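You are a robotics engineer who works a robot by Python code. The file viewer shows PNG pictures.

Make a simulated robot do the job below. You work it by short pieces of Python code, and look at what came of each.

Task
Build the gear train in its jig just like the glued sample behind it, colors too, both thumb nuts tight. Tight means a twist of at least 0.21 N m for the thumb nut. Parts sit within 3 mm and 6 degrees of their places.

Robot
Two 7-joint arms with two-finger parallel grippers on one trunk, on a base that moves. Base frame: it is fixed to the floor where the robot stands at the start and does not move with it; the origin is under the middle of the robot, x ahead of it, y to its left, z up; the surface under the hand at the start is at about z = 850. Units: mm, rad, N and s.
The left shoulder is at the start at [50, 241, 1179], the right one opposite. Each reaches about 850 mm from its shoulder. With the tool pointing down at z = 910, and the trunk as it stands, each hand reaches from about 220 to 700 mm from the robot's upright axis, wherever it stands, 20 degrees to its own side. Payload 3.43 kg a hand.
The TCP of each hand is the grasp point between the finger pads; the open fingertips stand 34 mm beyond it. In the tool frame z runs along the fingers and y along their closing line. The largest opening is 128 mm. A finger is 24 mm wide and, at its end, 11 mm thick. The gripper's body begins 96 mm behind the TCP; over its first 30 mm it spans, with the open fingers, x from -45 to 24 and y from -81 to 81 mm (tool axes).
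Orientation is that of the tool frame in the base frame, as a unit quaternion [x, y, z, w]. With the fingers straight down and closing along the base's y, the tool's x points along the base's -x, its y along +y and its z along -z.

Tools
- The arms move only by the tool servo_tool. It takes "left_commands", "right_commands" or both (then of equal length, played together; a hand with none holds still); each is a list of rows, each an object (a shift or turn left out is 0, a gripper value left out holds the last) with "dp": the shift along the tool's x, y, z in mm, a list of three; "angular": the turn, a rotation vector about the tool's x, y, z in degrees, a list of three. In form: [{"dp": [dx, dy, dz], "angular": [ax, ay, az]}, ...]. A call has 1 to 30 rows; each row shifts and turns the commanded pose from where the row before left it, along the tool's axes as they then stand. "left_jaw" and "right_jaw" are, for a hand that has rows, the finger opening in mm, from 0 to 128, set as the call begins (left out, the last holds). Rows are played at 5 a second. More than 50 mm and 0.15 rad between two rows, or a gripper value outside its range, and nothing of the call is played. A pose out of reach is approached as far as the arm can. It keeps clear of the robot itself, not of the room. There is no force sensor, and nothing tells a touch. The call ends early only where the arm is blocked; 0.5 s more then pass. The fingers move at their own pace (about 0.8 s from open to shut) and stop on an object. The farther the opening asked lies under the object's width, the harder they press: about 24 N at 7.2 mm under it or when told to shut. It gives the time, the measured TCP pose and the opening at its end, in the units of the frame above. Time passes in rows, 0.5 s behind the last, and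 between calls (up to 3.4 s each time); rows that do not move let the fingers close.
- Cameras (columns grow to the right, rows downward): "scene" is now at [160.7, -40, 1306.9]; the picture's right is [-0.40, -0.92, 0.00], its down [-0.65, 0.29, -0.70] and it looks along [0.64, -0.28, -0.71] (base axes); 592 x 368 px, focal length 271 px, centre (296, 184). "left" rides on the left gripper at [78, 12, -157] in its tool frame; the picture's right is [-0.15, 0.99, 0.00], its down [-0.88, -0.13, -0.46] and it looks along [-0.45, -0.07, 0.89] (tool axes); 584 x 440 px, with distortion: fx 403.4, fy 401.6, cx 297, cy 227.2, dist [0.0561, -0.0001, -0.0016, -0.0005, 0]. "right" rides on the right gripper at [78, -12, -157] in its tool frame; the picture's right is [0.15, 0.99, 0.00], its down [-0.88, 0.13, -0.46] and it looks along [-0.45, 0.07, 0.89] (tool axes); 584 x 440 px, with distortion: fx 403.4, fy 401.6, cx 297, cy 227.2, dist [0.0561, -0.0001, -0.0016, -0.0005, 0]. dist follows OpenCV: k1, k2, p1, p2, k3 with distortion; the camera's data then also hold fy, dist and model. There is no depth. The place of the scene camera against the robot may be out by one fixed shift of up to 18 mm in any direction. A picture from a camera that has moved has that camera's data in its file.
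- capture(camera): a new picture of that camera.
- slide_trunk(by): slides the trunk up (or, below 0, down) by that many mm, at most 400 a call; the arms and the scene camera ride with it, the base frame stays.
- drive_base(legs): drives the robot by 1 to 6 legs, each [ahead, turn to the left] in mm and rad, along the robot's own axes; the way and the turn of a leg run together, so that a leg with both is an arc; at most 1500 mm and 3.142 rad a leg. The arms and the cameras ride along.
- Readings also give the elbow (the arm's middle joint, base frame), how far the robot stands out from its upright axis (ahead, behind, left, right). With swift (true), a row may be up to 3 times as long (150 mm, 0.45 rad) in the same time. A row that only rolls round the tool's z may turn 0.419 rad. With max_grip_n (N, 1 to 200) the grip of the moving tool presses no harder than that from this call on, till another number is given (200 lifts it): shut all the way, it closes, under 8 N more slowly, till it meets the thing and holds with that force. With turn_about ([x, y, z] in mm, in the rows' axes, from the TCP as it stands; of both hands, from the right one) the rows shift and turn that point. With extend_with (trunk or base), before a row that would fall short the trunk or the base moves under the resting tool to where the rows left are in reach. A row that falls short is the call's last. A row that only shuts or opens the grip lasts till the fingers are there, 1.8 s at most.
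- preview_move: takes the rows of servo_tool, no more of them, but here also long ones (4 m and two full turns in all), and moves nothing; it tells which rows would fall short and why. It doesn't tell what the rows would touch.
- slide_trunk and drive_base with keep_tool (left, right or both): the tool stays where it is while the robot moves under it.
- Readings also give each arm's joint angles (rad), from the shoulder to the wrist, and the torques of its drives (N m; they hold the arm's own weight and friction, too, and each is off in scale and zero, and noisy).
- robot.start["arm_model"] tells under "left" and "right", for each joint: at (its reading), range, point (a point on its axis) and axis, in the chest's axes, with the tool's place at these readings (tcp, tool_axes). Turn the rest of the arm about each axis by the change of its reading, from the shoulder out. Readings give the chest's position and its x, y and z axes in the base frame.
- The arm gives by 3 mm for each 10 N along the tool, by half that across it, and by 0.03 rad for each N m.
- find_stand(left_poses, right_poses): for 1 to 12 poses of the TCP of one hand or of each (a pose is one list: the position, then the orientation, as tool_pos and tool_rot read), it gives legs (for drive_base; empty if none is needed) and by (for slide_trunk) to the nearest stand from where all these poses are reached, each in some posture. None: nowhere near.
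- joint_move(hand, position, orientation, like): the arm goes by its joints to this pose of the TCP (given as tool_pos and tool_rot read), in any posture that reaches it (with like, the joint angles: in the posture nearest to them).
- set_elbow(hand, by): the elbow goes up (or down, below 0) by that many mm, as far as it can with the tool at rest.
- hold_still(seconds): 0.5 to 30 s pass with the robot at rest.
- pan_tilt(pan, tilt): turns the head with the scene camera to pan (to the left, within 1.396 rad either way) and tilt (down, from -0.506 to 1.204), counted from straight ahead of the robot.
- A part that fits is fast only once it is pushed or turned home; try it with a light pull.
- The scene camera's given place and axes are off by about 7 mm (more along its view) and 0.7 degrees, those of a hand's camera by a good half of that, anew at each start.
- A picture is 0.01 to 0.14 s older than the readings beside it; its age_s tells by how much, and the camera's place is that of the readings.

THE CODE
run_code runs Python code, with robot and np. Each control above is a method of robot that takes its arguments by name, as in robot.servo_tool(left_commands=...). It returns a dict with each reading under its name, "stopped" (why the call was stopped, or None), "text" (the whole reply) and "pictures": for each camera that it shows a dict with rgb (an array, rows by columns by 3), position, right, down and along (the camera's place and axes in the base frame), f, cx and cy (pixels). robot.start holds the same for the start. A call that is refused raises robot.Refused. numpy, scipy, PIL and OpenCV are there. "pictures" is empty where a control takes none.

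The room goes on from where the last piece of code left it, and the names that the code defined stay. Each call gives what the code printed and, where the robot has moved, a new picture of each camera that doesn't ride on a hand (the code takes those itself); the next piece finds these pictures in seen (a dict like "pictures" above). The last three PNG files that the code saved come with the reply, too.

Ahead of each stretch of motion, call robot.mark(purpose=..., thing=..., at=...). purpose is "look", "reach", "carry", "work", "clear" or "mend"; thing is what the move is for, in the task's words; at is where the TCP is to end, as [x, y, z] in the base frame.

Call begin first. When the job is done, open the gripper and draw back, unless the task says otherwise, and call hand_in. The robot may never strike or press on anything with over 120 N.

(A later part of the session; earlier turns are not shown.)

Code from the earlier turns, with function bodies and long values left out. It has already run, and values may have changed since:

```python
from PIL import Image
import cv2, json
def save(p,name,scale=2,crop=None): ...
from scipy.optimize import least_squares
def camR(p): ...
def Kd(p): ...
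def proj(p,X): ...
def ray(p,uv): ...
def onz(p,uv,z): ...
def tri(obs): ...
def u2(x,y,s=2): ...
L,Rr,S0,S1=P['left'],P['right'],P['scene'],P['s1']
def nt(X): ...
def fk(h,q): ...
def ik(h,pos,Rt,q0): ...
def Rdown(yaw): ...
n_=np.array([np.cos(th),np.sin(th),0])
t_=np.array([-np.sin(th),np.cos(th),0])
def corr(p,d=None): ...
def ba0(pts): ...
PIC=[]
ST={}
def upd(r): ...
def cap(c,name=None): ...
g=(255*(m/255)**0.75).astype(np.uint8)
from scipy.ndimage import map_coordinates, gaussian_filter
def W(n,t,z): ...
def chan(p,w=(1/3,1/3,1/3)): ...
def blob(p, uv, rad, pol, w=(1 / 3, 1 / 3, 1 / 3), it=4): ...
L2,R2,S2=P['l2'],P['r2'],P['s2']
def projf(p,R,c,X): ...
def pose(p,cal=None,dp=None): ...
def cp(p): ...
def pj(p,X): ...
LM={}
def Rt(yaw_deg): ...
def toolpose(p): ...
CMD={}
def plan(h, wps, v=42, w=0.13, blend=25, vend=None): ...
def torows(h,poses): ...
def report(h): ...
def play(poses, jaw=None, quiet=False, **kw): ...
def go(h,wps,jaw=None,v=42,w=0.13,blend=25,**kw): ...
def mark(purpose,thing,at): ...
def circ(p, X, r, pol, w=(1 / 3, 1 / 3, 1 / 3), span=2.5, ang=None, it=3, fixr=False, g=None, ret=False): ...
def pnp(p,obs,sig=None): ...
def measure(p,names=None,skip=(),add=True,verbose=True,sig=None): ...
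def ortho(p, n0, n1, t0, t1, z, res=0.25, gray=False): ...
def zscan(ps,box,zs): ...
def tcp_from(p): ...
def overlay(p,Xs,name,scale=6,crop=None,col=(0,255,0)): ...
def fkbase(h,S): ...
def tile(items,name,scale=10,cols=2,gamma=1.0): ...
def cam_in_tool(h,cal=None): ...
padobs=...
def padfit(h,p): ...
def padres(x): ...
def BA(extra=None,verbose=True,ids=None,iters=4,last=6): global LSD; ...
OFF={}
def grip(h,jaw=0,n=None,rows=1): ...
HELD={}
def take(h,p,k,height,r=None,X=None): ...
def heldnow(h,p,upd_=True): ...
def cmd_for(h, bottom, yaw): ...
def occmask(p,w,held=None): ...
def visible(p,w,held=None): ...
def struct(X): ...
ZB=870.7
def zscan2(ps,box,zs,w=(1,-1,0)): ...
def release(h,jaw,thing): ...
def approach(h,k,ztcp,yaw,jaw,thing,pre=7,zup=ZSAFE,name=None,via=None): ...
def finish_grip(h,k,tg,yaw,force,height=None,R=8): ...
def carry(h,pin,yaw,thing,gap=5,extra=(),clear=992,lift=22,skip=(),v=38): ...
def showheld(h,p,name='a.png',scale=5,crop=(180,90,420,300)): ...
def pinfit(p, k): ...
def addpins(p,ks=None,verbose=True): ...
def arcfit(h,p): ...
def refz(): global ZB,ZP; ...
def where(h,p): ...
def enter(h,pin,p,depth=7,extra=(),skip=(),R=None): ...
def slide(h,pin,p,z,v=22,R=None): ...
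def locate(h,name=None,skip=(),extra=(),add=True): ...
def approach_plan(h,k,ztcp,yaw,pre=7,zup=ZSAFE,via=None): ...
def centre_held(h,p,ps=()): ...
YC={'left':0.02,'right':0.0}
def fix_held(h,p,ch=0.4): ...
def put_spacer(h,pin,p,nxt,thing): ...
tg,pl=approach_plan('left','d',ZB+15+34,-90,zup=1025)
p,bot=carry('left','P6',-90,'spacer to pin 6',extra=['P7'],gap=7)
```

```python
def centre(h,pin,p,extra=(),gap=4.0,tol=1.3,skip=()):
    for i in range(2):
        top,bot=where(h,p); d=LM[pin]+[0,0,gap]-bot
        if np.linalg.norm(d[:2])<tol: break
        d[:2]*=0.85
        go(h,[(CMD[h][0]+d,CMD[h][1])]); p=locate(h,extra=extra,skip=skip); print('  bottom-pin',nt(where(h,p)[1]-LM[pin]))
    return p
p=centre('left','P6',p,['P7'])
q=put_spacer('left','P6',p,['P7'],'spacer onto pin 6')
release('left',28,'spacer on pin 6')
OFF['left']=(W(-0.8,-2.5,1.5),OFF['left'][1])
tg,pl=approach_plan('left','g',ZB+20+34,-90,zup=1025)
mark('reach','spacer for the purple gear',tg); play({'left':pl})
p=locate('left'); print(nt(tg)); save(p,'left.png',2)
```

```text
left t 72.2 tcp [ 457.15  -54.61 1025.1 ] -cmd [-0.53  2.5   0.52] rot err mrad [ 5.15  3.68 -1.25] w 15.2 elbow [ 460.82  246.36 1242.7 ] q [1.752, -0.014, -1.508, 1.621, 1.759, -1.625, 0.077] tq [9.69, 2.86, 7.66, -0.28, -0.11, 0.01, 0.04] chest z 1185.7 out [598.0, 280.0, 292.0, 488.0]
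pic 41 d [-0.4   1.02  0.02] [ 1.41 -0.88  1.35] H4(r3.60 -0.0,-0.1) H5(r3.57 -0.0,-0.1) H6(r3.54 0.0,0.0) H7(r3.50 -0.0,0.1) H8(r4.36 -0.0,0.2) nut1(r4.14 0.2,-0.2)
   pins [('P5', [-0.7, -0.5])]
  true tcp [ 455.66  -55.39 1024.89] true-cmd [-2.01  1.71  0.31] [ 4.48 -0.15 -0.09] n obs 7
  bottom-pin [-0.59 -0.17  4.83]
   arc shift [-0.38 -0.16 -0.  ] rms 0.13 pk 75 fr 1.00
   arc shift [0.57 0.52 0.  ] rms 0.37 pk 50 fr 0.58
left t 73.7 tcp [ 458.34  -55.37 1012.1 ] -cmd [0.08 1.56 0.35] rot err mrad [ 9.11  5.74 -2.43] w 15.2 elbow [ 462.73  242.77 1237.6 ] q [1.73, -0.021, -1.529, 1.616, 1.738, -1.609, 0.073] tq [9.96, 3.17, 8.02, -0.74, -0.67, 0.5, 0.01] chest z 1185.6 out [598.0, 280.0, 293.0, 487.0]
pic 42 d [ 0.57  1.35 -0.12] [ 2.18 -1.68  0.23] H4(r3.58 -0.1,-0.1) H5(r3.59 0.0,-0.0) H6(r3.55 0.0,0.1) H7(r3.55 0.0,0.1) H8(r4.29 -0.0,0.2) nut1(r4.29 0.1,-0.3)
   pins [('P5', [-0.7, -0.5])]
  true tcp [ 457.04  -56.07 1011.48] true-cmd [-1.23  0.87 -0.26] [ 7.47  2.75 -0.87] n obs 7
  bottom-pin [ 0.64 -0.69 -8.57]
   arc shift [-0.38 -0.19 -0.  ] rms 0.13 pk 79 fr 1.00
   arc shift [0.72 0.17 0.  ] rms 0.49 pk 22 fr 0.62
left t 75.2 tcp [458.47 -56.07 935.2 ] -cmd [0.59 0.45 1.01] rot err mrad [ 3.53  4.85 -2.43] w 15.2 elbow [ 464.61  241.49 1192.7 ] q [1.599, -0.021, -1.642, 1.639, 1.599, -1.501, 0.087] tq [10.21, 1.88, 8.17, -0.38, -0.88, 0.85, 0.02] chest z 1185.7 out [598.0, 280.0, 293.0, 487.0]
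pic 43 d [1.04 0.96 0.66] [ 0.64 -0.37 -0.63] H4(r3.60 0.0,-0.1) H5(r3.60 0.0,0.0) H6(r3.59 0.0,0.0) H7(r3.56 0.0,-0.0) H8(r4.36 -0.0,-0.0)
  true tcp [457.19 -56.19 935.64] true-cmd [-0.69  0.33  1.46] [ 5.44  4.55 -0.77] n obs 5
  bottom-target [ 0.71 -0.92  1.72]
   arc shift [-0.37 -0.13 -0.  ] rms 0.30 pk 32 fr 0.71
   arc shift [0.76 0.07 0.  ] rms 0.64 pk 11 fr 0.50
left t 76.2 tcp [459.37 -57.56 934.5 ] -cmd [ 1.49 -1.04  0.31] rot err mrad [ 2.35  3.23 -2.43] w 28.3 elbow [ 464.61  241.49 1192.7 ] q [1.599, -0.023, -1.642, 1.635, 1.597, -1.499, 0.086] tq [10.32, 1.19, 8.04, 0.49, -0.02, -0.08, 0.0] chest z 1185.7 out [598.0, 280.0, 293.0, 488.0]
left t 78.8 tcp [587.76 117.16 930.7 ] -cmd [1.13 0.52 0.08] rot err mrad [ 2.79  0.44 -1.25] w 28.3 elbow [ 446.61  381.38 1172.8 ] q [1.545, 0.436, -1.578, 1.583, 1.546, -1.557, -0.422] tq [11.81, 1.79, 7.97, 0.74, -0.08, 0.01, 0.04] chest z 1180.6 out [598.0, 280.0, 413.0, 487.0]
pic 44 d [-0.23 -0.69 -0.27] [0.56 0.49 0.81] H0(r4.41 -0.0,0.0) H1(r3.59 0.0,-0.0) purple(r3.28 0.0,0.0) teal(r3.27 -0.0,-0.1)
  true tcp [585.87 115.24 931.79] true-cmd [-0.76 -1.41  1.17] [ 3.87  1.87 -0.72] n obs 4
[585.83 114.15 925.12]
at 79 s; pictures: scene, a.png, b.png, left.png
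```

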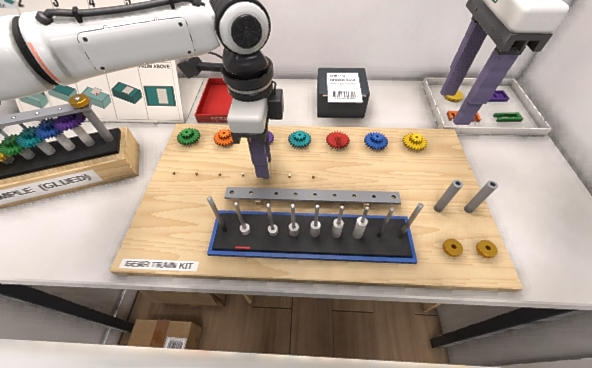

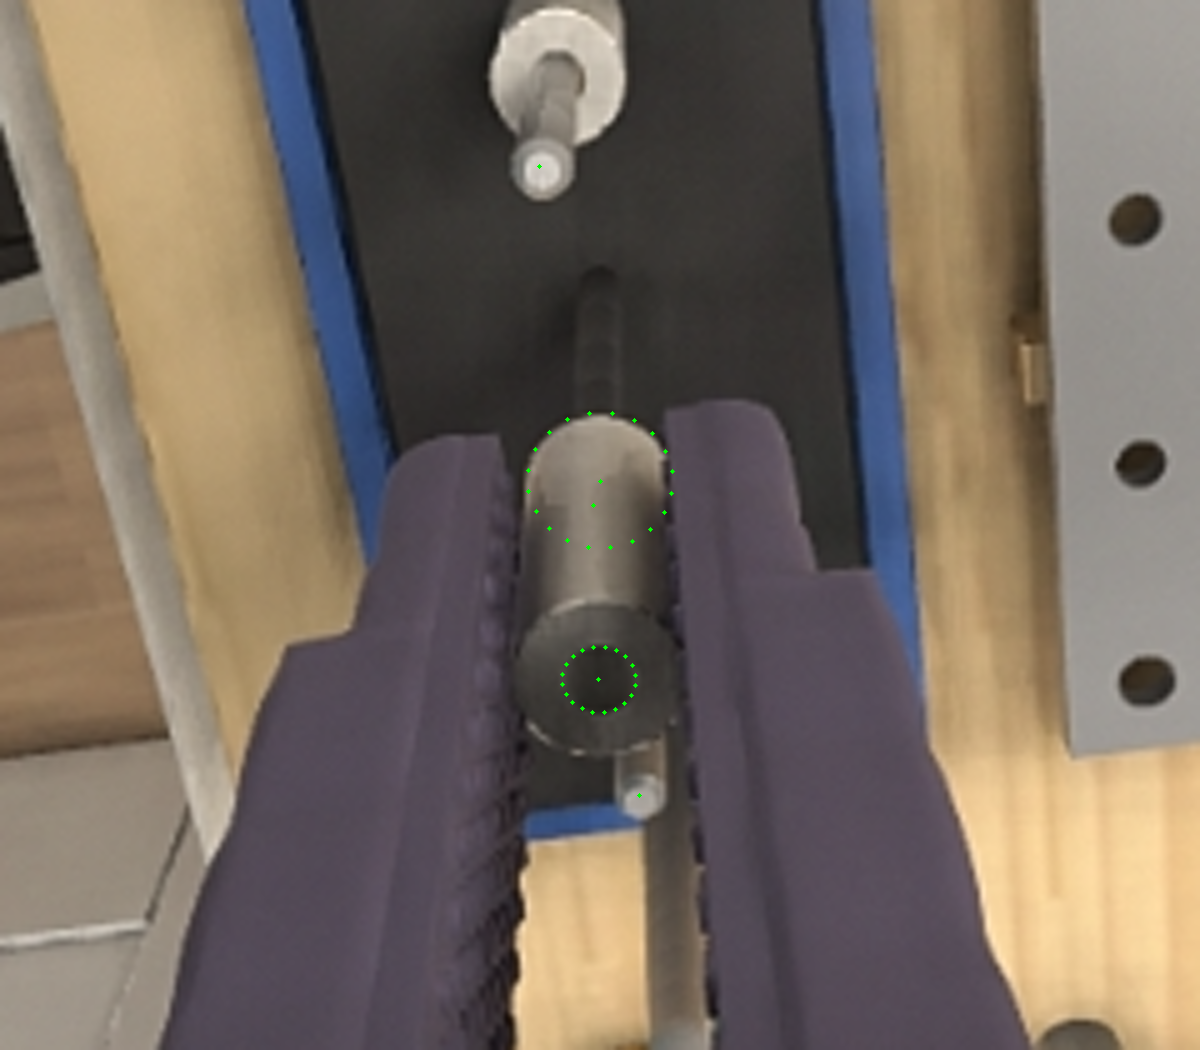

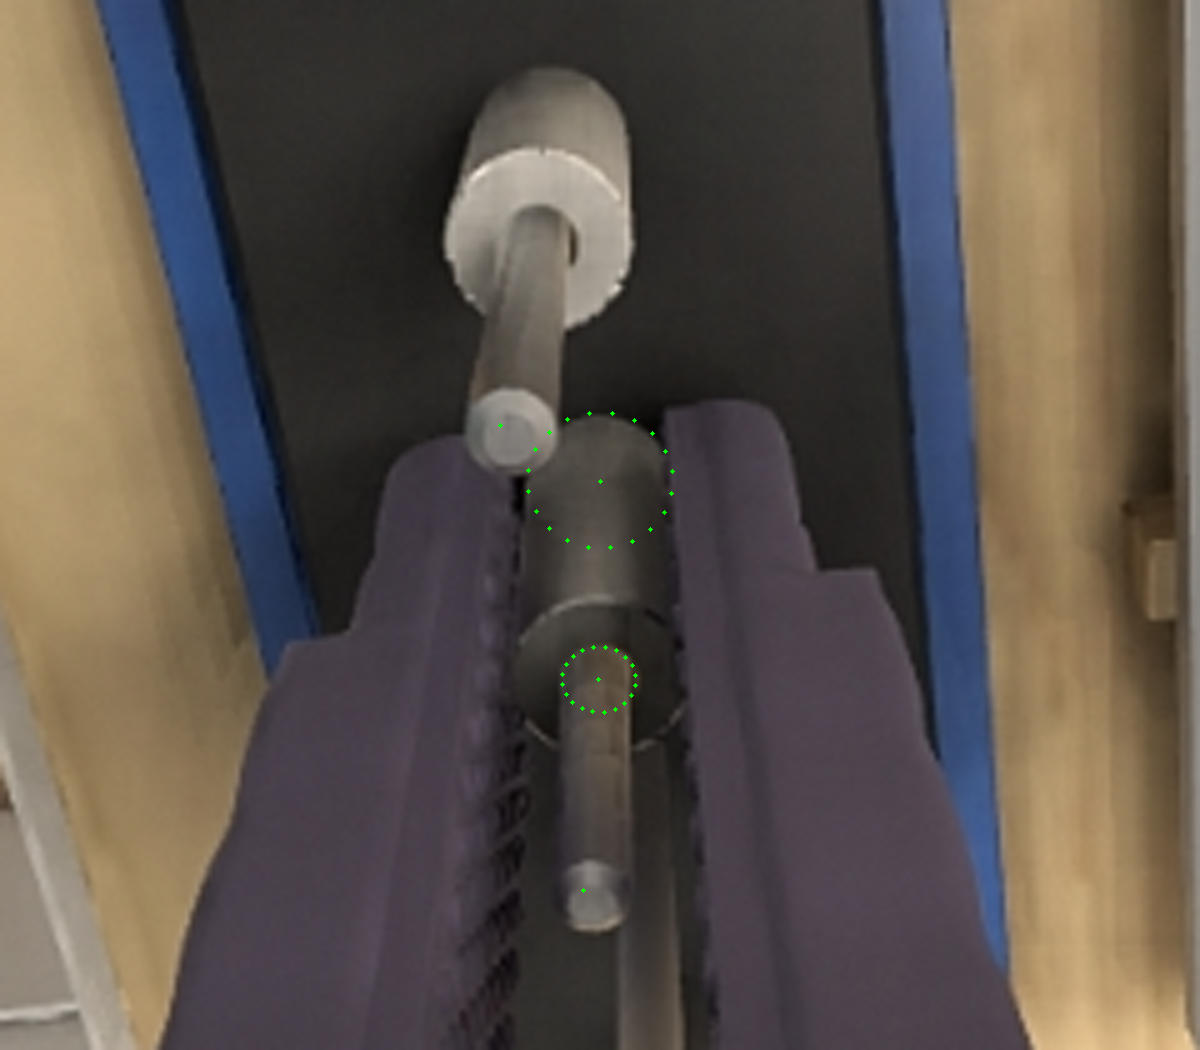

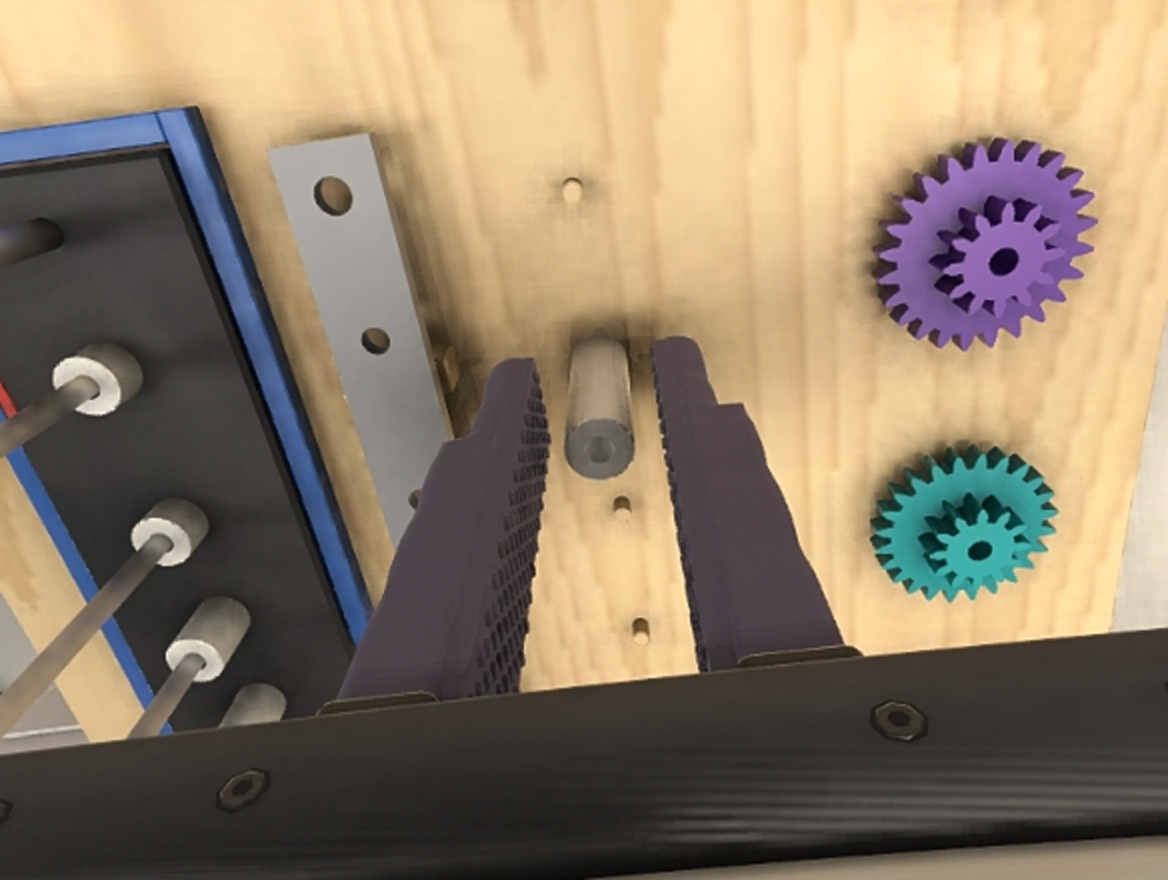

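```python
padobs['right']=padobs['right'][:4]+[(65.7,-1,1,u2(474.5,317.5)),(65.7,1,1,u2(748,358.5)),(65.7,1,-1,u2(728,440))]
BA(struct,last=4); refz(); ZP=ZB+12.6
for k in LM: print(k,nt(LM[k]),end='; ')
pos,R=tcp_from(p); OFF['left']=(pos-CMD['left'][0],R@CMD['left'][1].T); tg=np.r_[LM['g'][:2],ZB+20+34]
p=finish_grip('left','g',tg,-90,15,R=7.95); assert 13<ST['left_width']<17
HELD['left']['top'][1]=YC['left']; OFF['left']=(W(-1.5,1.5,0.3),OFF['left'][1])
p,bot=carry('left','P7',-90,'spacer to pin 7',extra=[],gap=7); fix_held('left',p); print(nt(where('left',p)[1]-LM['P7']))
showheld('left',p)
```

```text
scene [ -3.5    2.4  -21.87] [-0.69  0.49 -0.66] sd [1.26 1.47 1.  ] [0.15 0.13 0.12]
left [-0.7  -0.55 -1.5 ] [0.02 0.19 0.16] sd [0.25 0.21 0.4 ] [0.04 0.06 0.06]
right [-2.43  1.22  2.54] [0.23 0.01 0.11] sd [0.43 0.41 0.42] [0.11 0.11 0.08]
pic 41 left 7 rms 0.06 [-0.69  0.7   0.23] [-1.05 -1.6   0.73] []
pic 42 left 7 rms 0.05 [0.31 1.01 0.02] [-0.26 -2.43 -0.51] []
pic 43 left 5 rms 0.02 [1.03 0.24 0.25] [ 0.73 -0.39 -0.96] []
pic 44 left 4 rms 0.03 [ 0.24 -0.78 -0.62] [0.76 0.76 0.98] []
H0 [531.21 170.86 891.23]; H1 [531.22 134.91 891.23]; H2 [531.22  86.99 891.22]; H3 [531.22  51.07 891.23]; H4 [531.21  15.14 891.22]; H5 [531.21 -20.81 891.22]; H6 [531.21 -56.76 891.23]; H7 [531.21 -92.71 891.23]; H8 [ 531.22 -128.64  891.24]; P1 [456.53 134.74 969.83]; P2 [456.56  86.84 969.82]; P3 [456.6   50.88 969.83]; P4 [456.62  14.94 969.83]; P5 [456.65 -21.02 969.83]; P6 [456.64 -56.94 969.83]; P7 [456.68 -92.88 969.83]; SL [456.51 170.67 983.59]; SR [ 456.7  -128.82  983.59]; a [561.7  165.82 882.97]; b [586.18 161.85 883.03]; blue [ 686.03 -118.78  894.  ]; c [586.18 209.81 901.01]; d [586.2  257.84 919.01]; e [512.62 271.8  892.03]; f [586.16  18.09 910.14]; g [586.26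 113.88 927.96]; green [686.82 301.07 894.  ]; nut1 [ 441.28 -213.51  884.29]; nut2 [ 441.33 -268.5   884.31]; orange [686.13 216.89 894.  ]; pil1 [ 521.34 -213.54  950.76]; pil2 [ 521.25 -268.61  950.76]; purple [686.25 132.85 894.  ]; red [686.09 -34.89 889.04]; teal [686.31  49.44 893.99]; yellow [ 686.27 -202.42  893.99]; left t 79.7 tcp [588.74 113.17 922.6 ] -cmd [ 2.19 -2.21 -0.81] rot err mrad [ 3.97  2.06 -1.25] w 28.3 elbow [ 448.69  380.47 1172.3 ] q [1.562, 0.429, -1.613, 1.578, 1.562, -1.527, -0.419] tq [11.76, 0.68, 7.75, 0.4, -0.12, -0.07, 0.02] chest z 1177.6 out [598.0, 280.0, 412.0, 487.0]
left t 80.9 tcp [588.74 113.17 922.6 ] -cmd [ 2.19 -2.21 -0.81] rot err mrad [ 3.97  2.06 -1.25] w 15.4 elbow [ 448.69  380.47 1172.3 ] q [1.56, 0.428, -1.613, 1.578, 1.562, -1.529, -0.419] tq [11.72, 1.17, 7.73, 0.49, -0.06, -0.03, -0.03] chest z 1177.6 out [598.0, 280.0, 412.0, 486.0]
pic 45 d [0.21 0.32 0.19] [1.49 0.66 0.6 ] H0(r4.43 -0.1,0.0) H1(r3.62 0.0,0.0) purple(r3.31 0.1,0.0) teal(r3.30 -0.1,-0.1)
  true tcp [586.28 112.79 923.69] true-cmd [-0.28 -2.59  0.28] [ 2.98  2.39 -0.21] n obs 4
  hole r 2.71 rms 0.62 pk 9 fr 0.67
  held g [ 1.11 -0.03 -4.27] moved [0. 0. 0.]
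left t 83.5 tcp [ 458.93  -95.03 1026.8 ] -cmd [ 0.91  0.28 -3.2 ] rot err mrad [ 2.35  3.24 -1.25] w 15.4 elbow [ 457.5   203.85 1236.3 ] q [1.756, -0.145, -1.482, 1.459, 1.749, -1.655, 0.051] tq [9.9, 3.5, 7.72, -0.34, -0.06, -0.04, -0.01] chest z 1178.4 out [598.0, 280.0, 299.0, 487.0]
pic 46 d [ 0.09  1.55 -0.14] [0.48 0.06 0.18] H5(r3.61 0.0,0.0) H6(r3.59 -0.0,-0.0) H7(r3.58 0.0,-0.1) H8(r4.36 0.0,0.0) nut1(r4.29 -0.0,-0.0) nut2(r4.31 -0.0,0.0)
   pins [('P6', [-0.3, -0.3])]
  true tcp [ 457.97  -95.4  1028.36] true-cmd [-0.05 -0.09 -1.65] [ 0.43  0.25 -0.52] n obs 7
  held shift in tool [-0.07  0.07 -0.  ] r 3.34 rms 0.29 pk 20 fr 0.85
  bottom-pin [ 1.44 -1.56  5.05]
   arc shift [-0.29 -0.18 -0.  ] rms 0.09 pk 91 fr 1.00
   arc shift [0.26 0.08 0.  ] rms 0.16 pk 73 fr 1.00
  x fix 0.11
[ 1.44 -1.51  5.05]
at 84 s; pictures: scene, a.png
```

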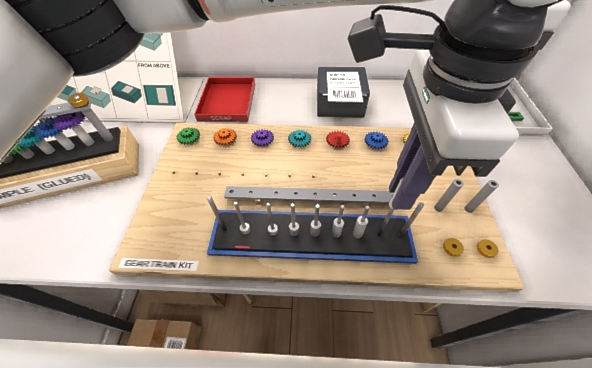

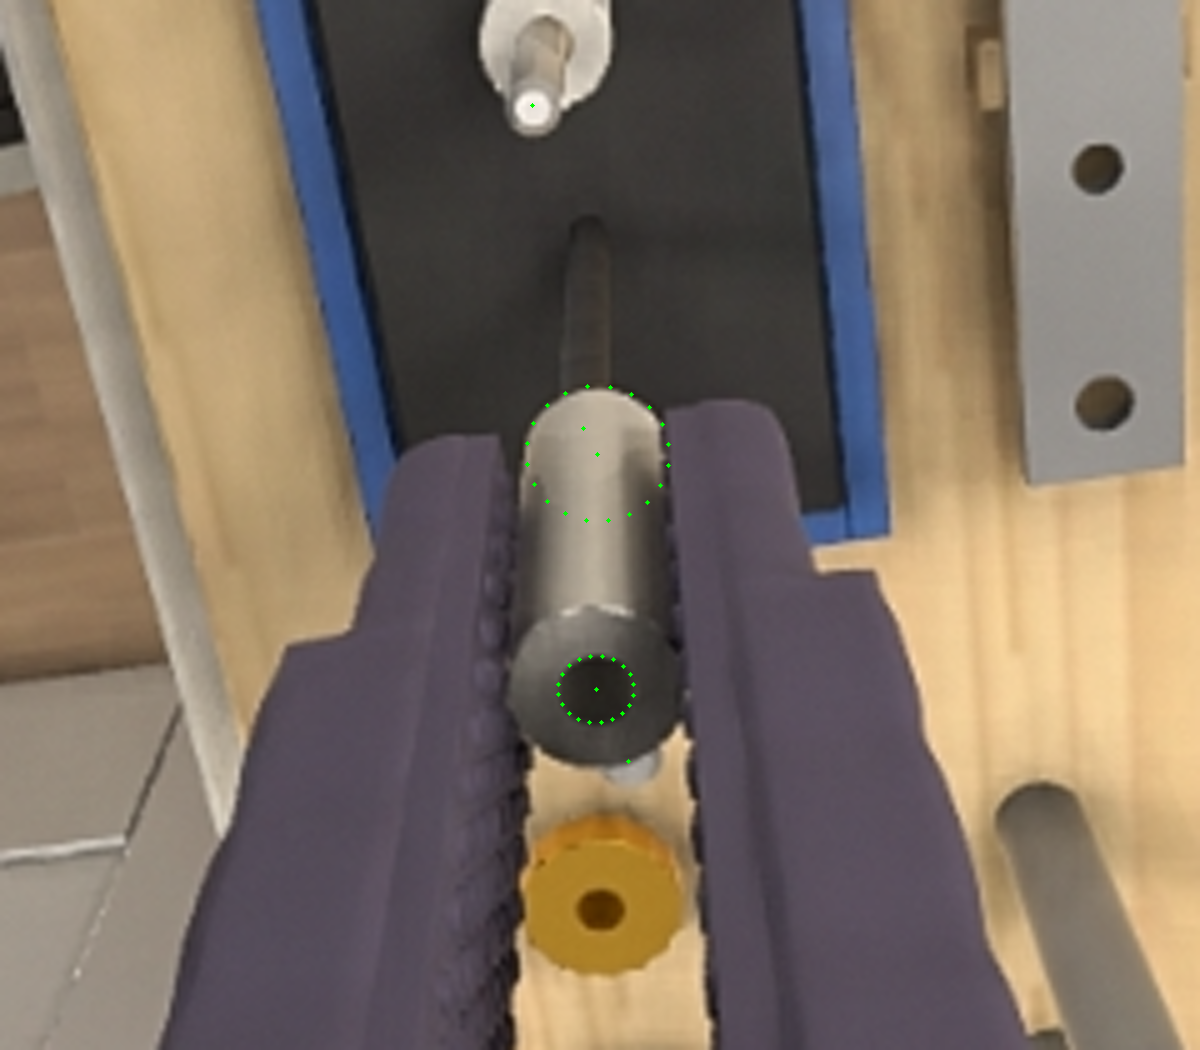

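```python
def refz():
    global ZB,ZP
    ZB=np.mean([LM[k][2]-hh for k,hh in zip('aecfdg',(12,21,30,39,48,57))]); ZP=ZB+12.4
refz(); HELD['left']['H']=57; print(ZB)
p=centre('left','P7',p,[],gap=4.5)
q=put_spacer('left','P7',p,[],'spacer onto pin 7')
```

```text
871.0214497166871
left t 84.2 tcp [ 458.15  -93.29 1027.5 ] -cmd [ 1.35  0.74 -1.2 ] rot err mrad [ 3.97  2.06 -1.25] w 15.4 elbow [ 455.21  206.37 1233.4 ] q [1.754, -0.14, -1.482, 1.47, 1.747, -1.653, 0.056] tq [10.16, 2.57, 7.97, -0.65, 0.02, -0.14, -0.04] chest z 1178.4 out [598.0, 280.0, 298.0, 487.0]
pic 47 d [ 0.52 -0.39  0.61] [-0.73 -0.29  1.81] H5(r3.62 -0.0,-0.1) H6(r3.57 -0.1,0.0) H7(r3.57 -0.0,0.1) H8(r4.36 0.1,-0.0) nut1(r4.18 -0.0,-0.0) nut2(r4.13 0.1,0.0)
  true tcp [ 457.27  -94.13 1027.63] true-cmd [ 0.47 -0.1  -1.08] [ 3.31  1.85 -0.13] n obs 6
  bottom-pin [ 0.65 -0.09  5.07]
   arc shift [-0.1  -0.14 -0.  ] rms 0.09 pk 84 fr 1.00
   arc shift [0.24 0.13 0.  ] rms 0.14 pk 66 fr 1.00
left t 85.5 tcp [ 457.27  -93.16 1015.2 ] -cmd [ 1.12  0.78 -0.43] rot err mrad [ 0.88 -5.59  0.37] w 15.4 elbow [ 458.66  206.75 1231.7 ] q [1.737, -0.134, -1.497, 1.491, 1.726, -1.634, 0.068] tq [9.01, 2.84, 7.08, 0.41, 0.47, -0.36, 0.03] chest z 1178.4 out [599.0, 280.0, 298.0, 487.0]
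pic 48 d [ 0.28  0.52 -0.66] [ 0.55 -0.19  0.94] H5(r3.62 0.0,-0.0) H6(r3.60 -0.1,0.0) H7(r3.58 -0.0,0.0) H8(r4.35 0.0,0.0) nut1(r4.27 -0.0,-0.0) nut2(r4.24 0.0,-0.0)
   pins [('P6', [-0.2, -0.2])]
  true tcp [ 456.    -93.61 1016.1 ] true-cmd [-0.14  0.32  0.47] [-1.64 -5.44  0.2 ] n obs 7
  bottom-pin [-0.23  0.17 -6.45]
   arc shift [-0.09 -0.11 -0.  ] rms 0.08 pk 84 fr 1.00
   arc shift [0.2  0.17 0.  ] rms 0.20 pk 62 fr 0.96
left t 87.0 tcp [458.28 -93.35 935.2 ] -cmd [ 1.99  0.68 -1.08] rot err mrad [ 1.18  1.62 -1.25] w 15.4 elbow [ 458.9   205.36 1188.  ] q [1.616, -0.136, -1.628, 1.515, 1.62, -1.51, 0.079] tq [9.24, 1.11, 6.96, 0.35, 0.25, -0.52, -0.01] chest z 1177.5 out [598.0, 280.0, 298.0, 487.0]
pic 49 d [-0.14 -0.67  0.68] [-0.58 -0.18  0.77] H6(r3.62 -0.1,-0.0) H7(r3.61 0.0,0.0) H8(r4.40 0.1,0.0)
  true tcp [456.03 -94.05 936.93] true-cmd [-0.26 -0.02  0.65] [ 1.46  0.14 -1.45] n obs 3
  bottom-target [-0.5  -0.11  0.18]
   arc shift [-0.11 -0.1  -0.  ] rms 0.13 pk 36 fr 0.62
   arc shift [0.64 0.14 0.  ] rms 0.42 pk 13 fr 0.50
at 87 s; pictures: scene, a.png, b.png
```

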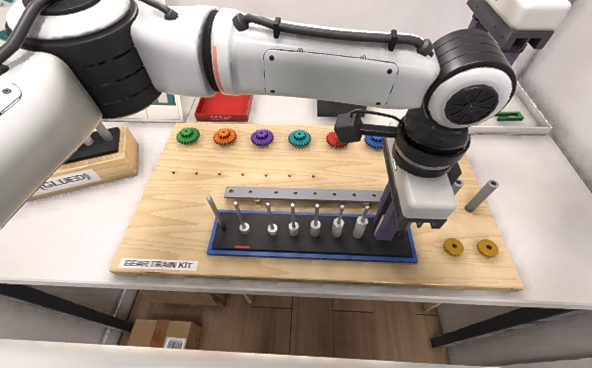

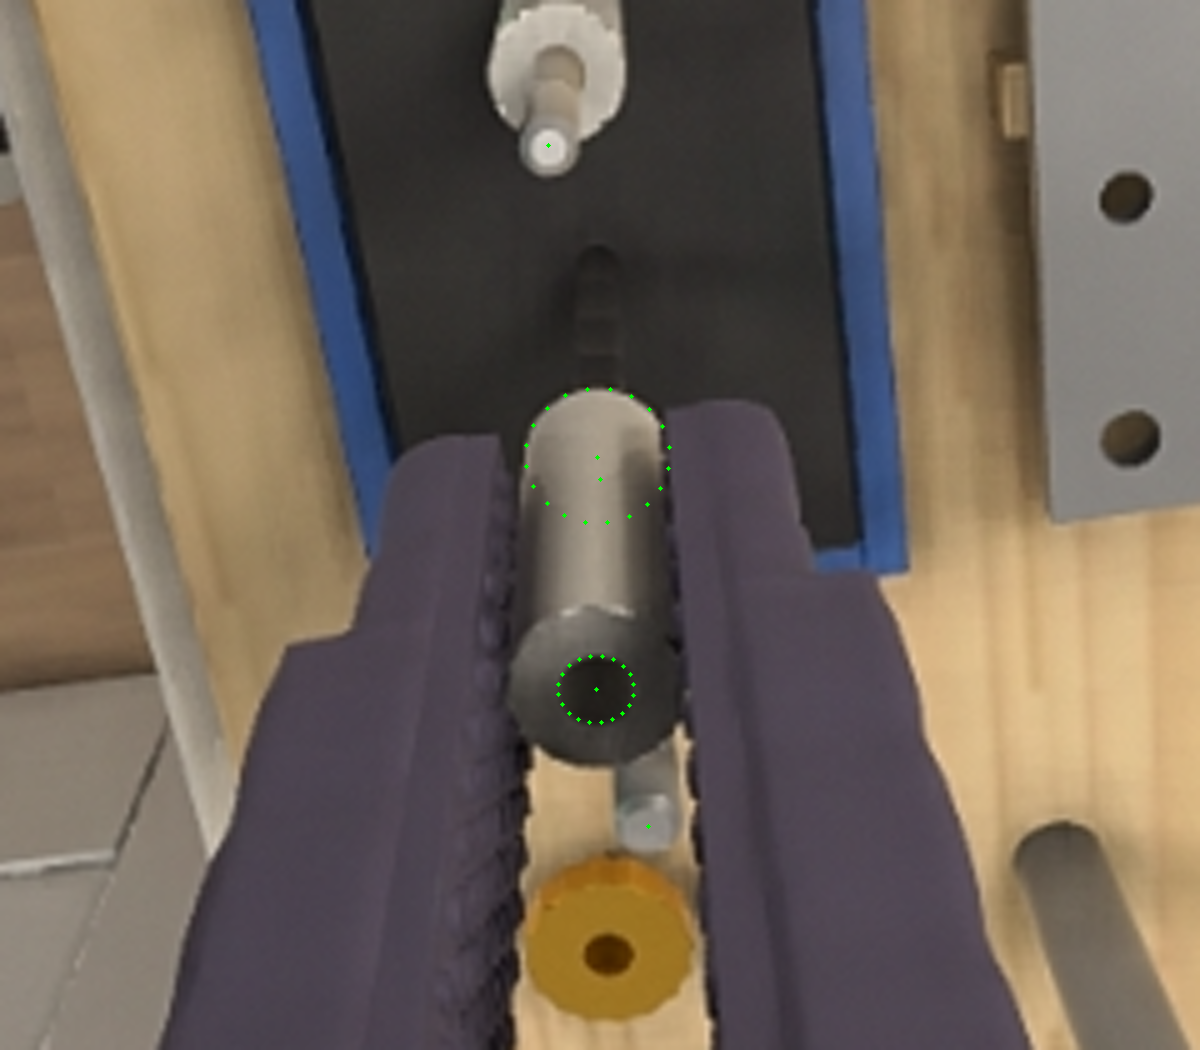

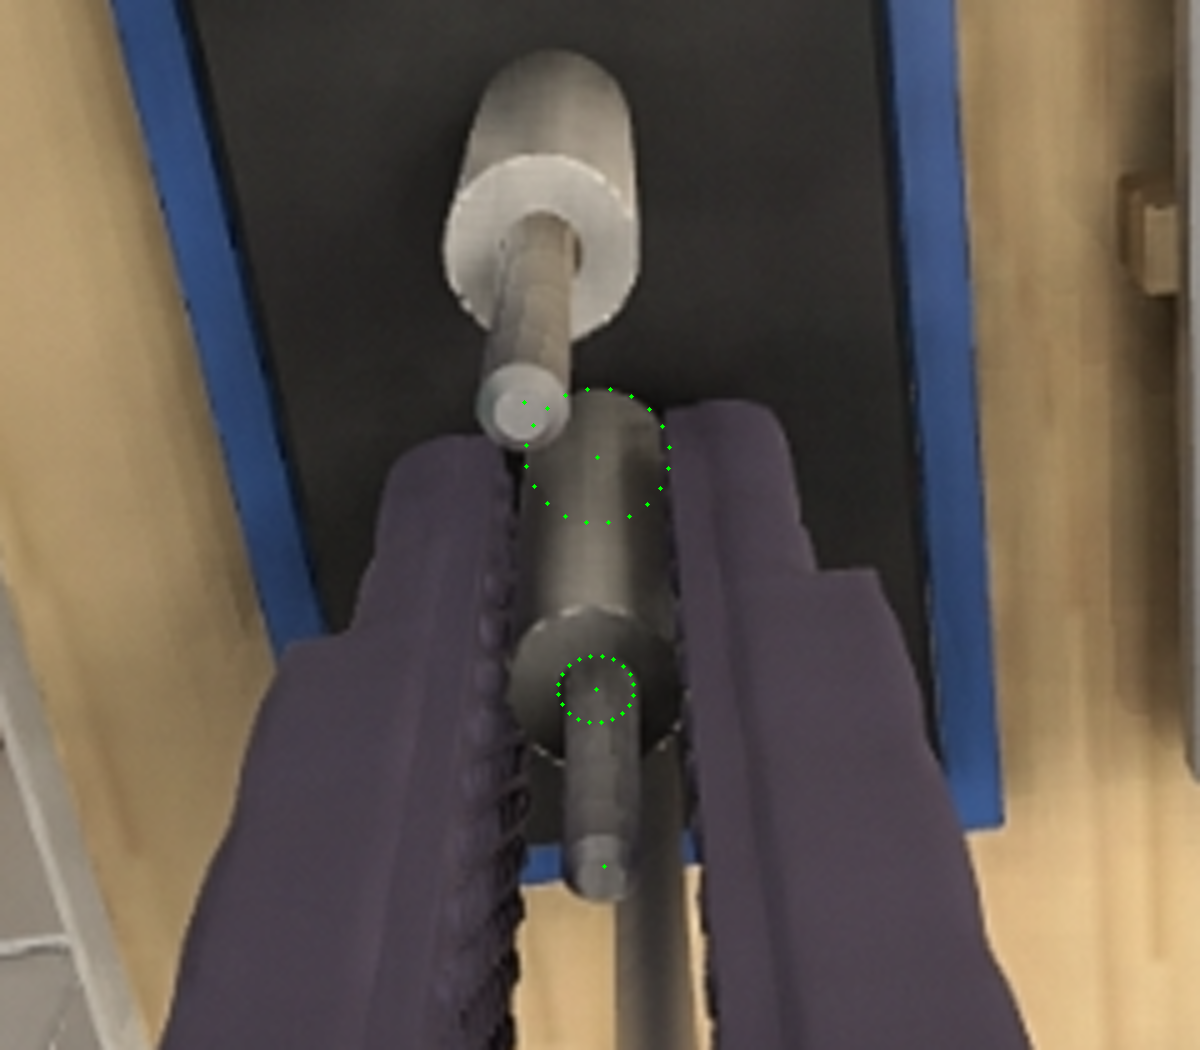

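```python
# sample pose from S2 (10x crop at 183,115) and S1 (8x crop at 200,80)
c10=lambda x,y:(183+(x+.5)/10-.5,115+(y+.5)/10-.5); c8=lambda x,y:(200+(x+.5)/8-.5,80+(y+.5)/8-.5)
zpin=LM['P1'][2]-ZP+1; zst=LM['SL'][2]-ZP
so=[(S2,c10(139,110),0,zst),(S2,c10(1238,328),300,zst),(S2,c10(264,180),36,zpin),(S2,c10(420,214),84,zpin),(S2,c10(546,236),120,zpin),(S2,c10(674,263),156,zpin),(S2,c10(806,293),192,zpin),(S2,c10(945,322),228,zpin),(S2,c10(1086,346),264,zpin),
(S1,c8(197,155),0,zst),(S1,c8(1041,291),300,zst),(S1,c8(516,243),120,zpin),(S1,c8(612,260),156,zpin),(S1,c8(716,276),192,zpin),(S1,c8(821,291),228,zpin)]
def sp(x,s,z,f=0): return np.array([x[0]+s*np.cos(x[3])+f*np.sin(x[3]),x[1]+s*np.sin(x[3])-f*np.cos(x[3]),x[2]+z])
s=least_squares(lambda x:np.concatenate([pj(p_,sp(x,a,z))[0]-uv for p_,uv,a,z in so]),[700,500,900,-1.57]); XS=s.x; print(XS,np.degrees(XS[3]),s.fun)
ring=lambda s0,z,r,n=16:[sp(XS,s0+r*np.cos(a),z,r*np.sin(a)) for a in np.linspace(0,2*np.pi,n,endpoint=False)]
pp=dict(S2); pp['rgb']=g
Xs=[]
for s0,hh in zip((36,84,120,156,192,228,264),(12,12,21,30,39,48,57)): Xs+=ring(s0,hh+10,25)+[sp(XS,s0,0,8)]
overlay(pp,Xs,'a.png',10,(183,115,328,222))
# gear shape from the close left pictures
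ims=[ortho(PIC[33],655,717,-66,-4,z,0.125) for z in (882,884,889)]+[ortho(PIC[33],655,717,18,80,z,0.125) for z in (882,884,894)]
Image.fromarray(np.vstack([np.hstack(ims[:3]),np.hstack(ims[3:])])).save('b.png')
```

```text
[720.59 515.9  922.71  -1.53] -87.79513276612522 [-0.29  0.22 -0.19  0.07 -0.09  0.1   0.22 -0.07  0.03  0.24  0.07  0.15  0.16 -0.15  0.02 -0.26  0.18  0.23  0.27 -0.14  0.02  0.01 -0.17 -0.22  0.15 -0.27
 -0.16 -0.14 -0.21  0.19]
at 87 s; pictures: a.png, b.png
```

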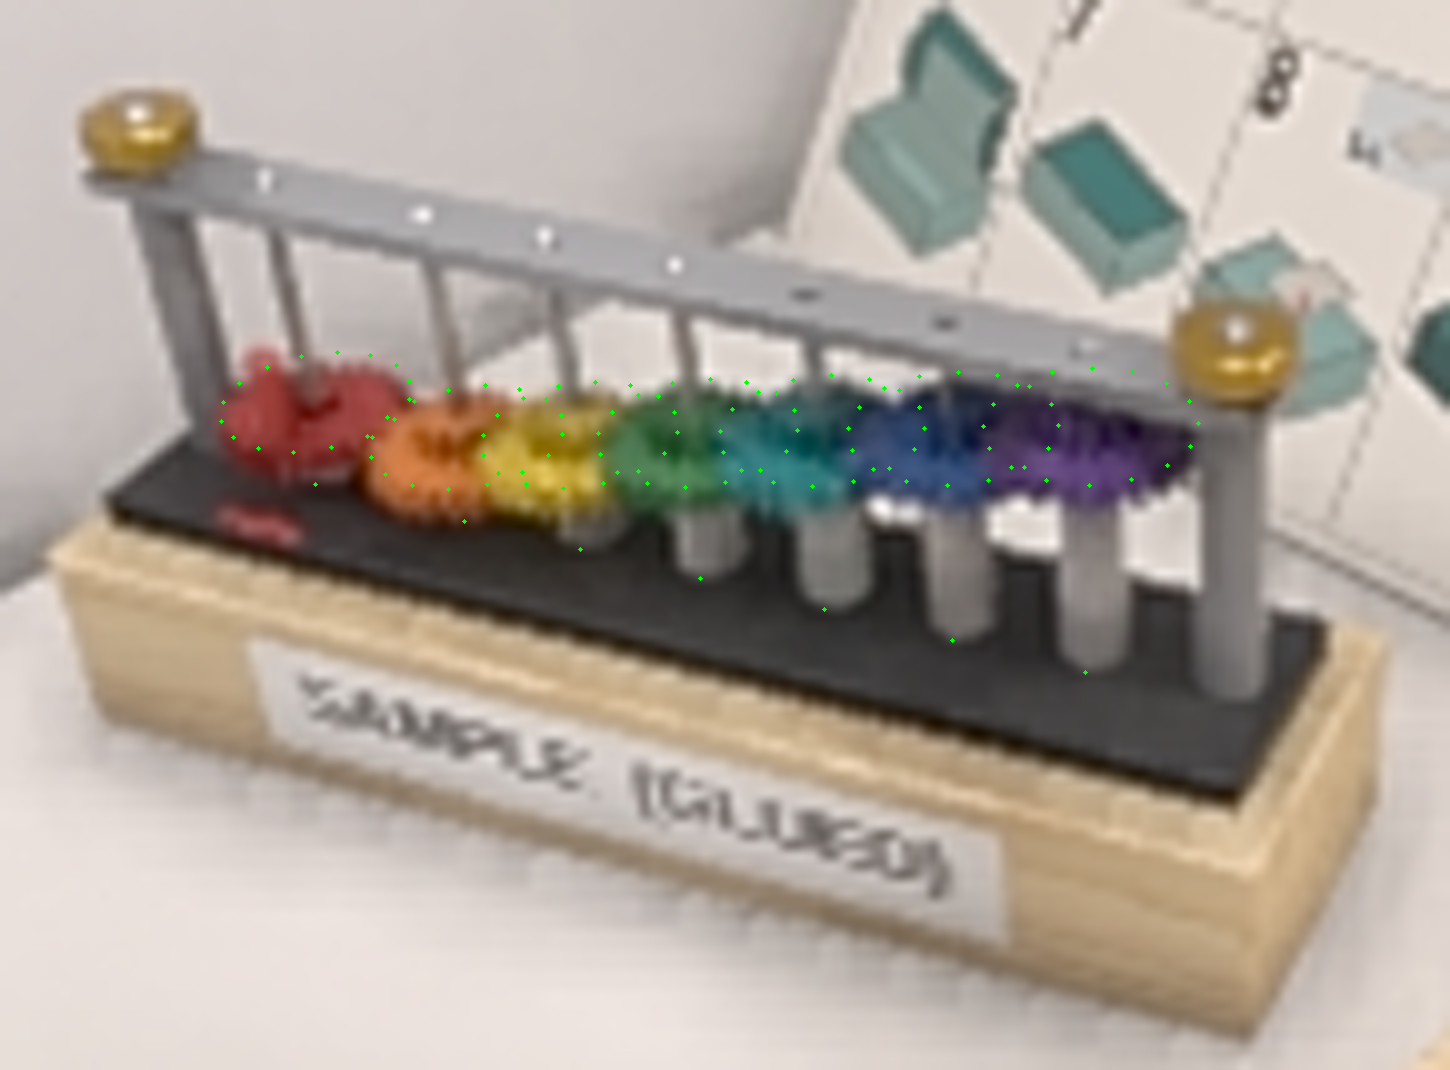

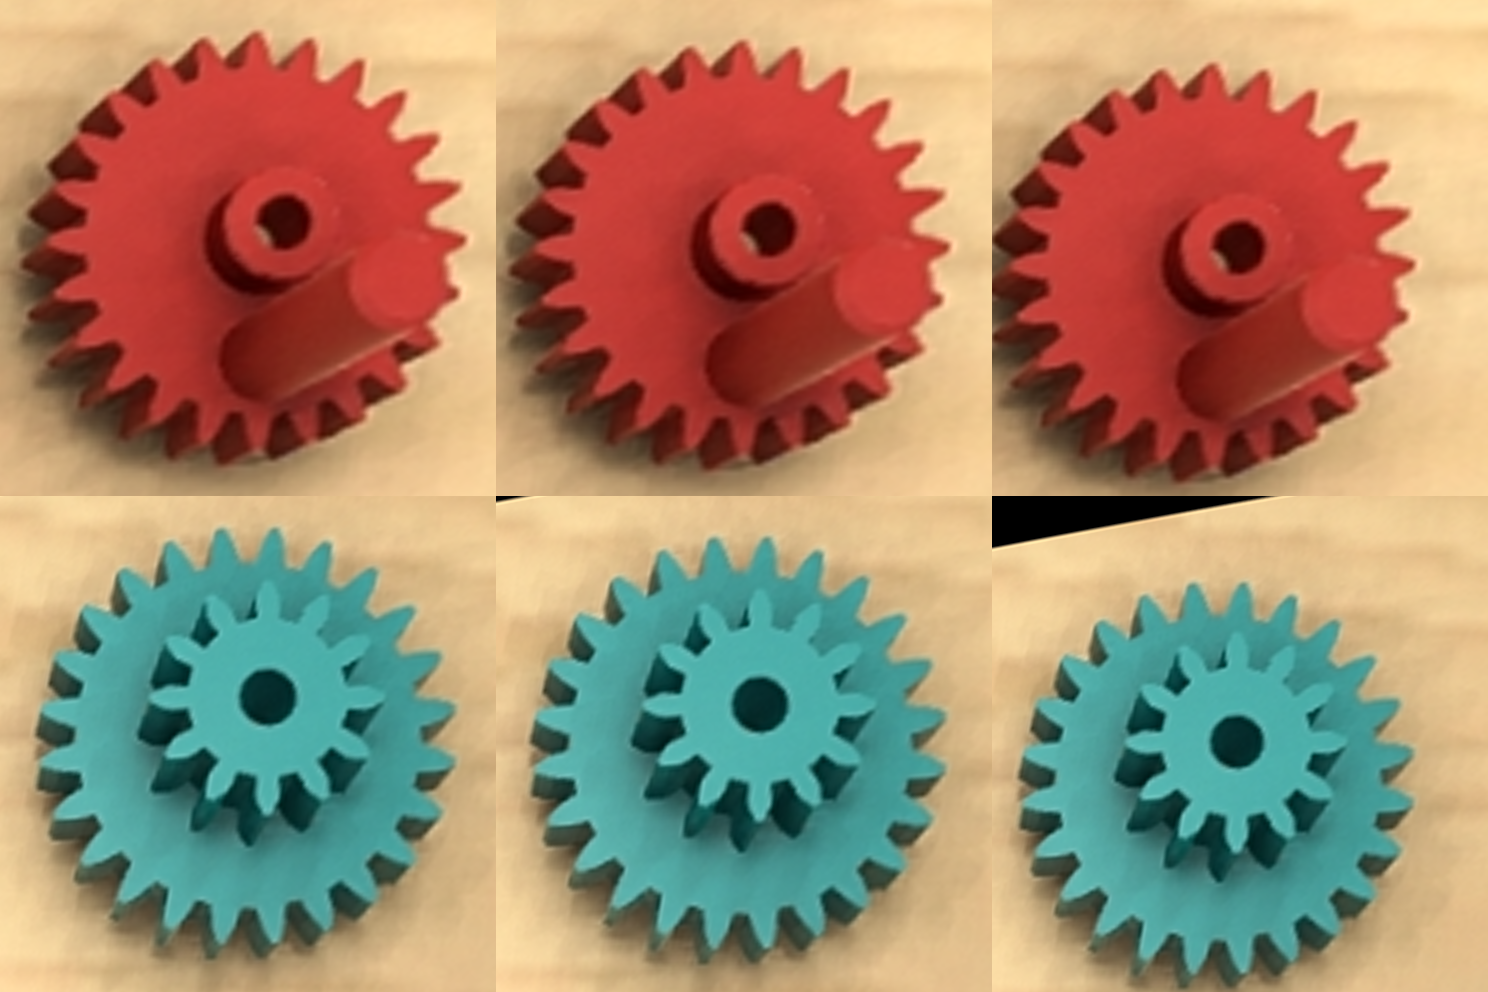

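```python
c_,R_=pose(S2)[1],pose(S2)[0]
Xc=onz(cp(S2),c10(261,364),XS[2]+41)-sp(XS,36,41); ex=sp(XS,1,0)-sp(XS,0,0); ef=sp(XS,0,0,1)-sp(XS,0,0)
print('crank in sample: along',Xc@ex,'front',Xc@ef)
def dirn(a): return np.cos(a)[...,None]*n_+np.sin(a)[...,None]*t_   # angle ccw from +n
def samp(p,X):
    uv=pj(p,X.reshape(-1,3)); im=p['rgb'].astype(float)
    return np.stack([map_coordinates(im[...,c],[uv[:,1],uv[:,0]],order=1,mode='nearest') for c in range(3)],1).reshape(*X.shape[:-1],3),uv.reshape(*X.shape[:-1],2)
def phase(p,C,z,N=24,rs=(23.2,23.8,24.4),rin=20.8,sector=None,mask=None):
    # tooth angle (deg, ccw from +n, mod 360/N) of a wheel's top face
    a=np.radians(np.arange(0,360,0.5)); C=np.r_[C[:2],z]
    ref,_=samp(p,C+rin*dirn(a)); ref=gaussian_filter(ref,(12,0),mode='wrap'); out=[]
    v,uv=samp(p,C+np.array(rs)[:,None,None]*dirn(a)[None])
    d=np.linalg.norm(v-ref,axis=2).mean(0); d=d-gaussian_filter(d,360/N*1.2,mode='wrap'); sc_=np.sqrt(gaussian_filter(d*d,360/N*1.2,mode='wrap'))+2
    w=np.ones(len(a))
    if sector is not None: w*=np.abs((np.degrees(a)-sector[0]+180)%360-180)<sector[1]
    if mask is not None:
        u=np.clip(uv[-1].round().astype(int),0,[583,439]); w*=mask[u[:,1],u[:,0]]>2
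    w*=(uv[-1,:,0]>1)&(uv[-1,:,0]<582)&(uv[-1,:,1]>1)&(uv[-1,:,1]<438)
    F=(-d/sc_*w*np.exp(1j*N*a)).sum()/max(w.sum(),1)
    return (np.degrees(np.angle(F))/N)%(360/N),abs(F)
def teethpts(C,zw,ph,zp=None,php=None,rw=26,rp=14):
    X=list(np.r_[C[:2],zw]+rw*dirn(np.radians(ph+15*np.arange(24))))
    if zp is not None: X+=list(np.r_[C[:2],zp]+rp*dirn(np.radians(php+30*np.arange(12))))
    return X
for k,i in(('red',33),('teal',33),('teal',44),('orange',28),('orange',38),('green',38),('purple',44),('purple',17),('yellow',23),('blue',2),('yellow',2),('red',2)):
    print(k,i,[ '%.0f: %.1f %.2f'%(z,*phase(PIC[i],LM[k],z)) for z in (881,882,883,884,885)],'pinion %.1f %.2f'%phase(PIC[i],LM[k],894,12,(11.5,12.2,12.8),8))
def ovl(p,Xs,C,half=70,scale=4,col=(255,255,255)):
    u=pj(p,C)[0].round().astype(int); im=cv2.copyMakeBorder(np.ascontiguousarray(p['rgb']),200,200,200,200,cv2.BORDER_CONSTANT)[u[1]+200-half:u[1]+200+half,u[0]+200-half:u[0]+200+half]
    im=cv2.resize(im,None,fx=scale,fy=scale,interpolation=cv2.INTER_CUBIC)
    for q_ in pj(p,np.array(Xs)): cv2.circle(im,(int(round((q_[0]-u[0]+half+.5)*scale-.5)),int(round((q_[1]-u[1]+half+.5)*scale-.5))),2,col,-1)
    return im
ims=[]
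for k,i in(('red',33),('teal',33),('orange',28),('green',38),('purple',44),('yellow',23)):
    ph=phase(PIC[i],LM[k],883)[0]; pp_=phase(PIC[i],LM[k],894,12,(11.5,12.2,12.8),8)[0]
    ims.append(ovl(PIC[i],teethpts(LM[k],883,ph,894,pp_)+teethpts(LM[k],877,ph),np.r_[LM[k][:2],884],65,4,(0,0,0)))
Image.fromarray(np.vstack([np.hstack(ims[:3]),np.hstack(ims[3:])])).save('b.png')
```

```text
crank in sample: along -2.258275532944322 front 14.163500907105947
red 33 ['881: 13.4 0.15', '882: 14.4 0.35', '883: 14.8 0.55', '884: 0.0 0.62', '885: 0.1 0.48'] pinion 26.5 0.07
teal 33 ['881: 7.6 0.35', '882: 7.6 0.52', '883: 7.6 0.63', '884: 7.6 0.66', '885: 7.6 0.60'] pinion 29.9 0.60
teal 44 ['881: 10.6 0.01', '882: 7.5 0.29', '883: 7.5 0.56', '884: 7.6 0.66', '885: 7.5 0.52'] pinion 0.2 0.49
orange 28 ['881: 7.6 0.22', '882: 7.6 0.43', '883: 7.5 0.58', '884: 7.5 0.64', '885: 7.5 0.58'] pinion 0.1 0.57
orange 38 ['881: 7.9 0.12', '882: 7.5 0.36', '883: 7.5 0.58', '884: 7.4 0.65', '885: 7.4 0.54'] pinion 30.0 0.55
green 38 ['881: 9.1 0.34', '882: 9.0 0.51', '883: 8.9 0.61', '884: 8.9 0.65', '885: 8.9 0.60'] pinion 1.7 0.58
purple 44 ['881: 7.5 0.33', '882: 7.5 0.51', '883: 7.5 0.63', '884: 7.5 0.65', '885: 7.5 0.58'] pinion 0.2 0.59
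purple 17 ['881: 7.6 0.13', '882: 7.6 0.38', '883: 7.6 0.60', '884: 7.6 0.65', '885: 7.6 0.52'] pinion 0.2 0.55
yellow 23 ['881: 7.4 0.53', '882: 7.4 0.59', '883: 7.4 0.63', '884: 7.4 0.65', '885: 7.4 0.63'] pinion 29.8 0.66
blue 2 ['881: 7.1 0.08', '882: 7.4 0.33', '883: 7.5 0.53', '884: 7.5 0.59', '885: 7.6 0.50'] pinion 29.6 0.51
yellow 2 ['881: 6.7 0.07', '882: 7.4 0.29', '883: 7.5 0.47', '884: 7.6 0.51', '885: 7.7 0.39'] pinion 29.9 0.49
red 2 ['881: 13.3 0.02', '882: 14.9 0.28', '883: 14.9 0.50', '884: 14.9 0.57', '885: 14.9 0.45'] pinion 12.0 0.06
at 87 s; pictures: b.png
```

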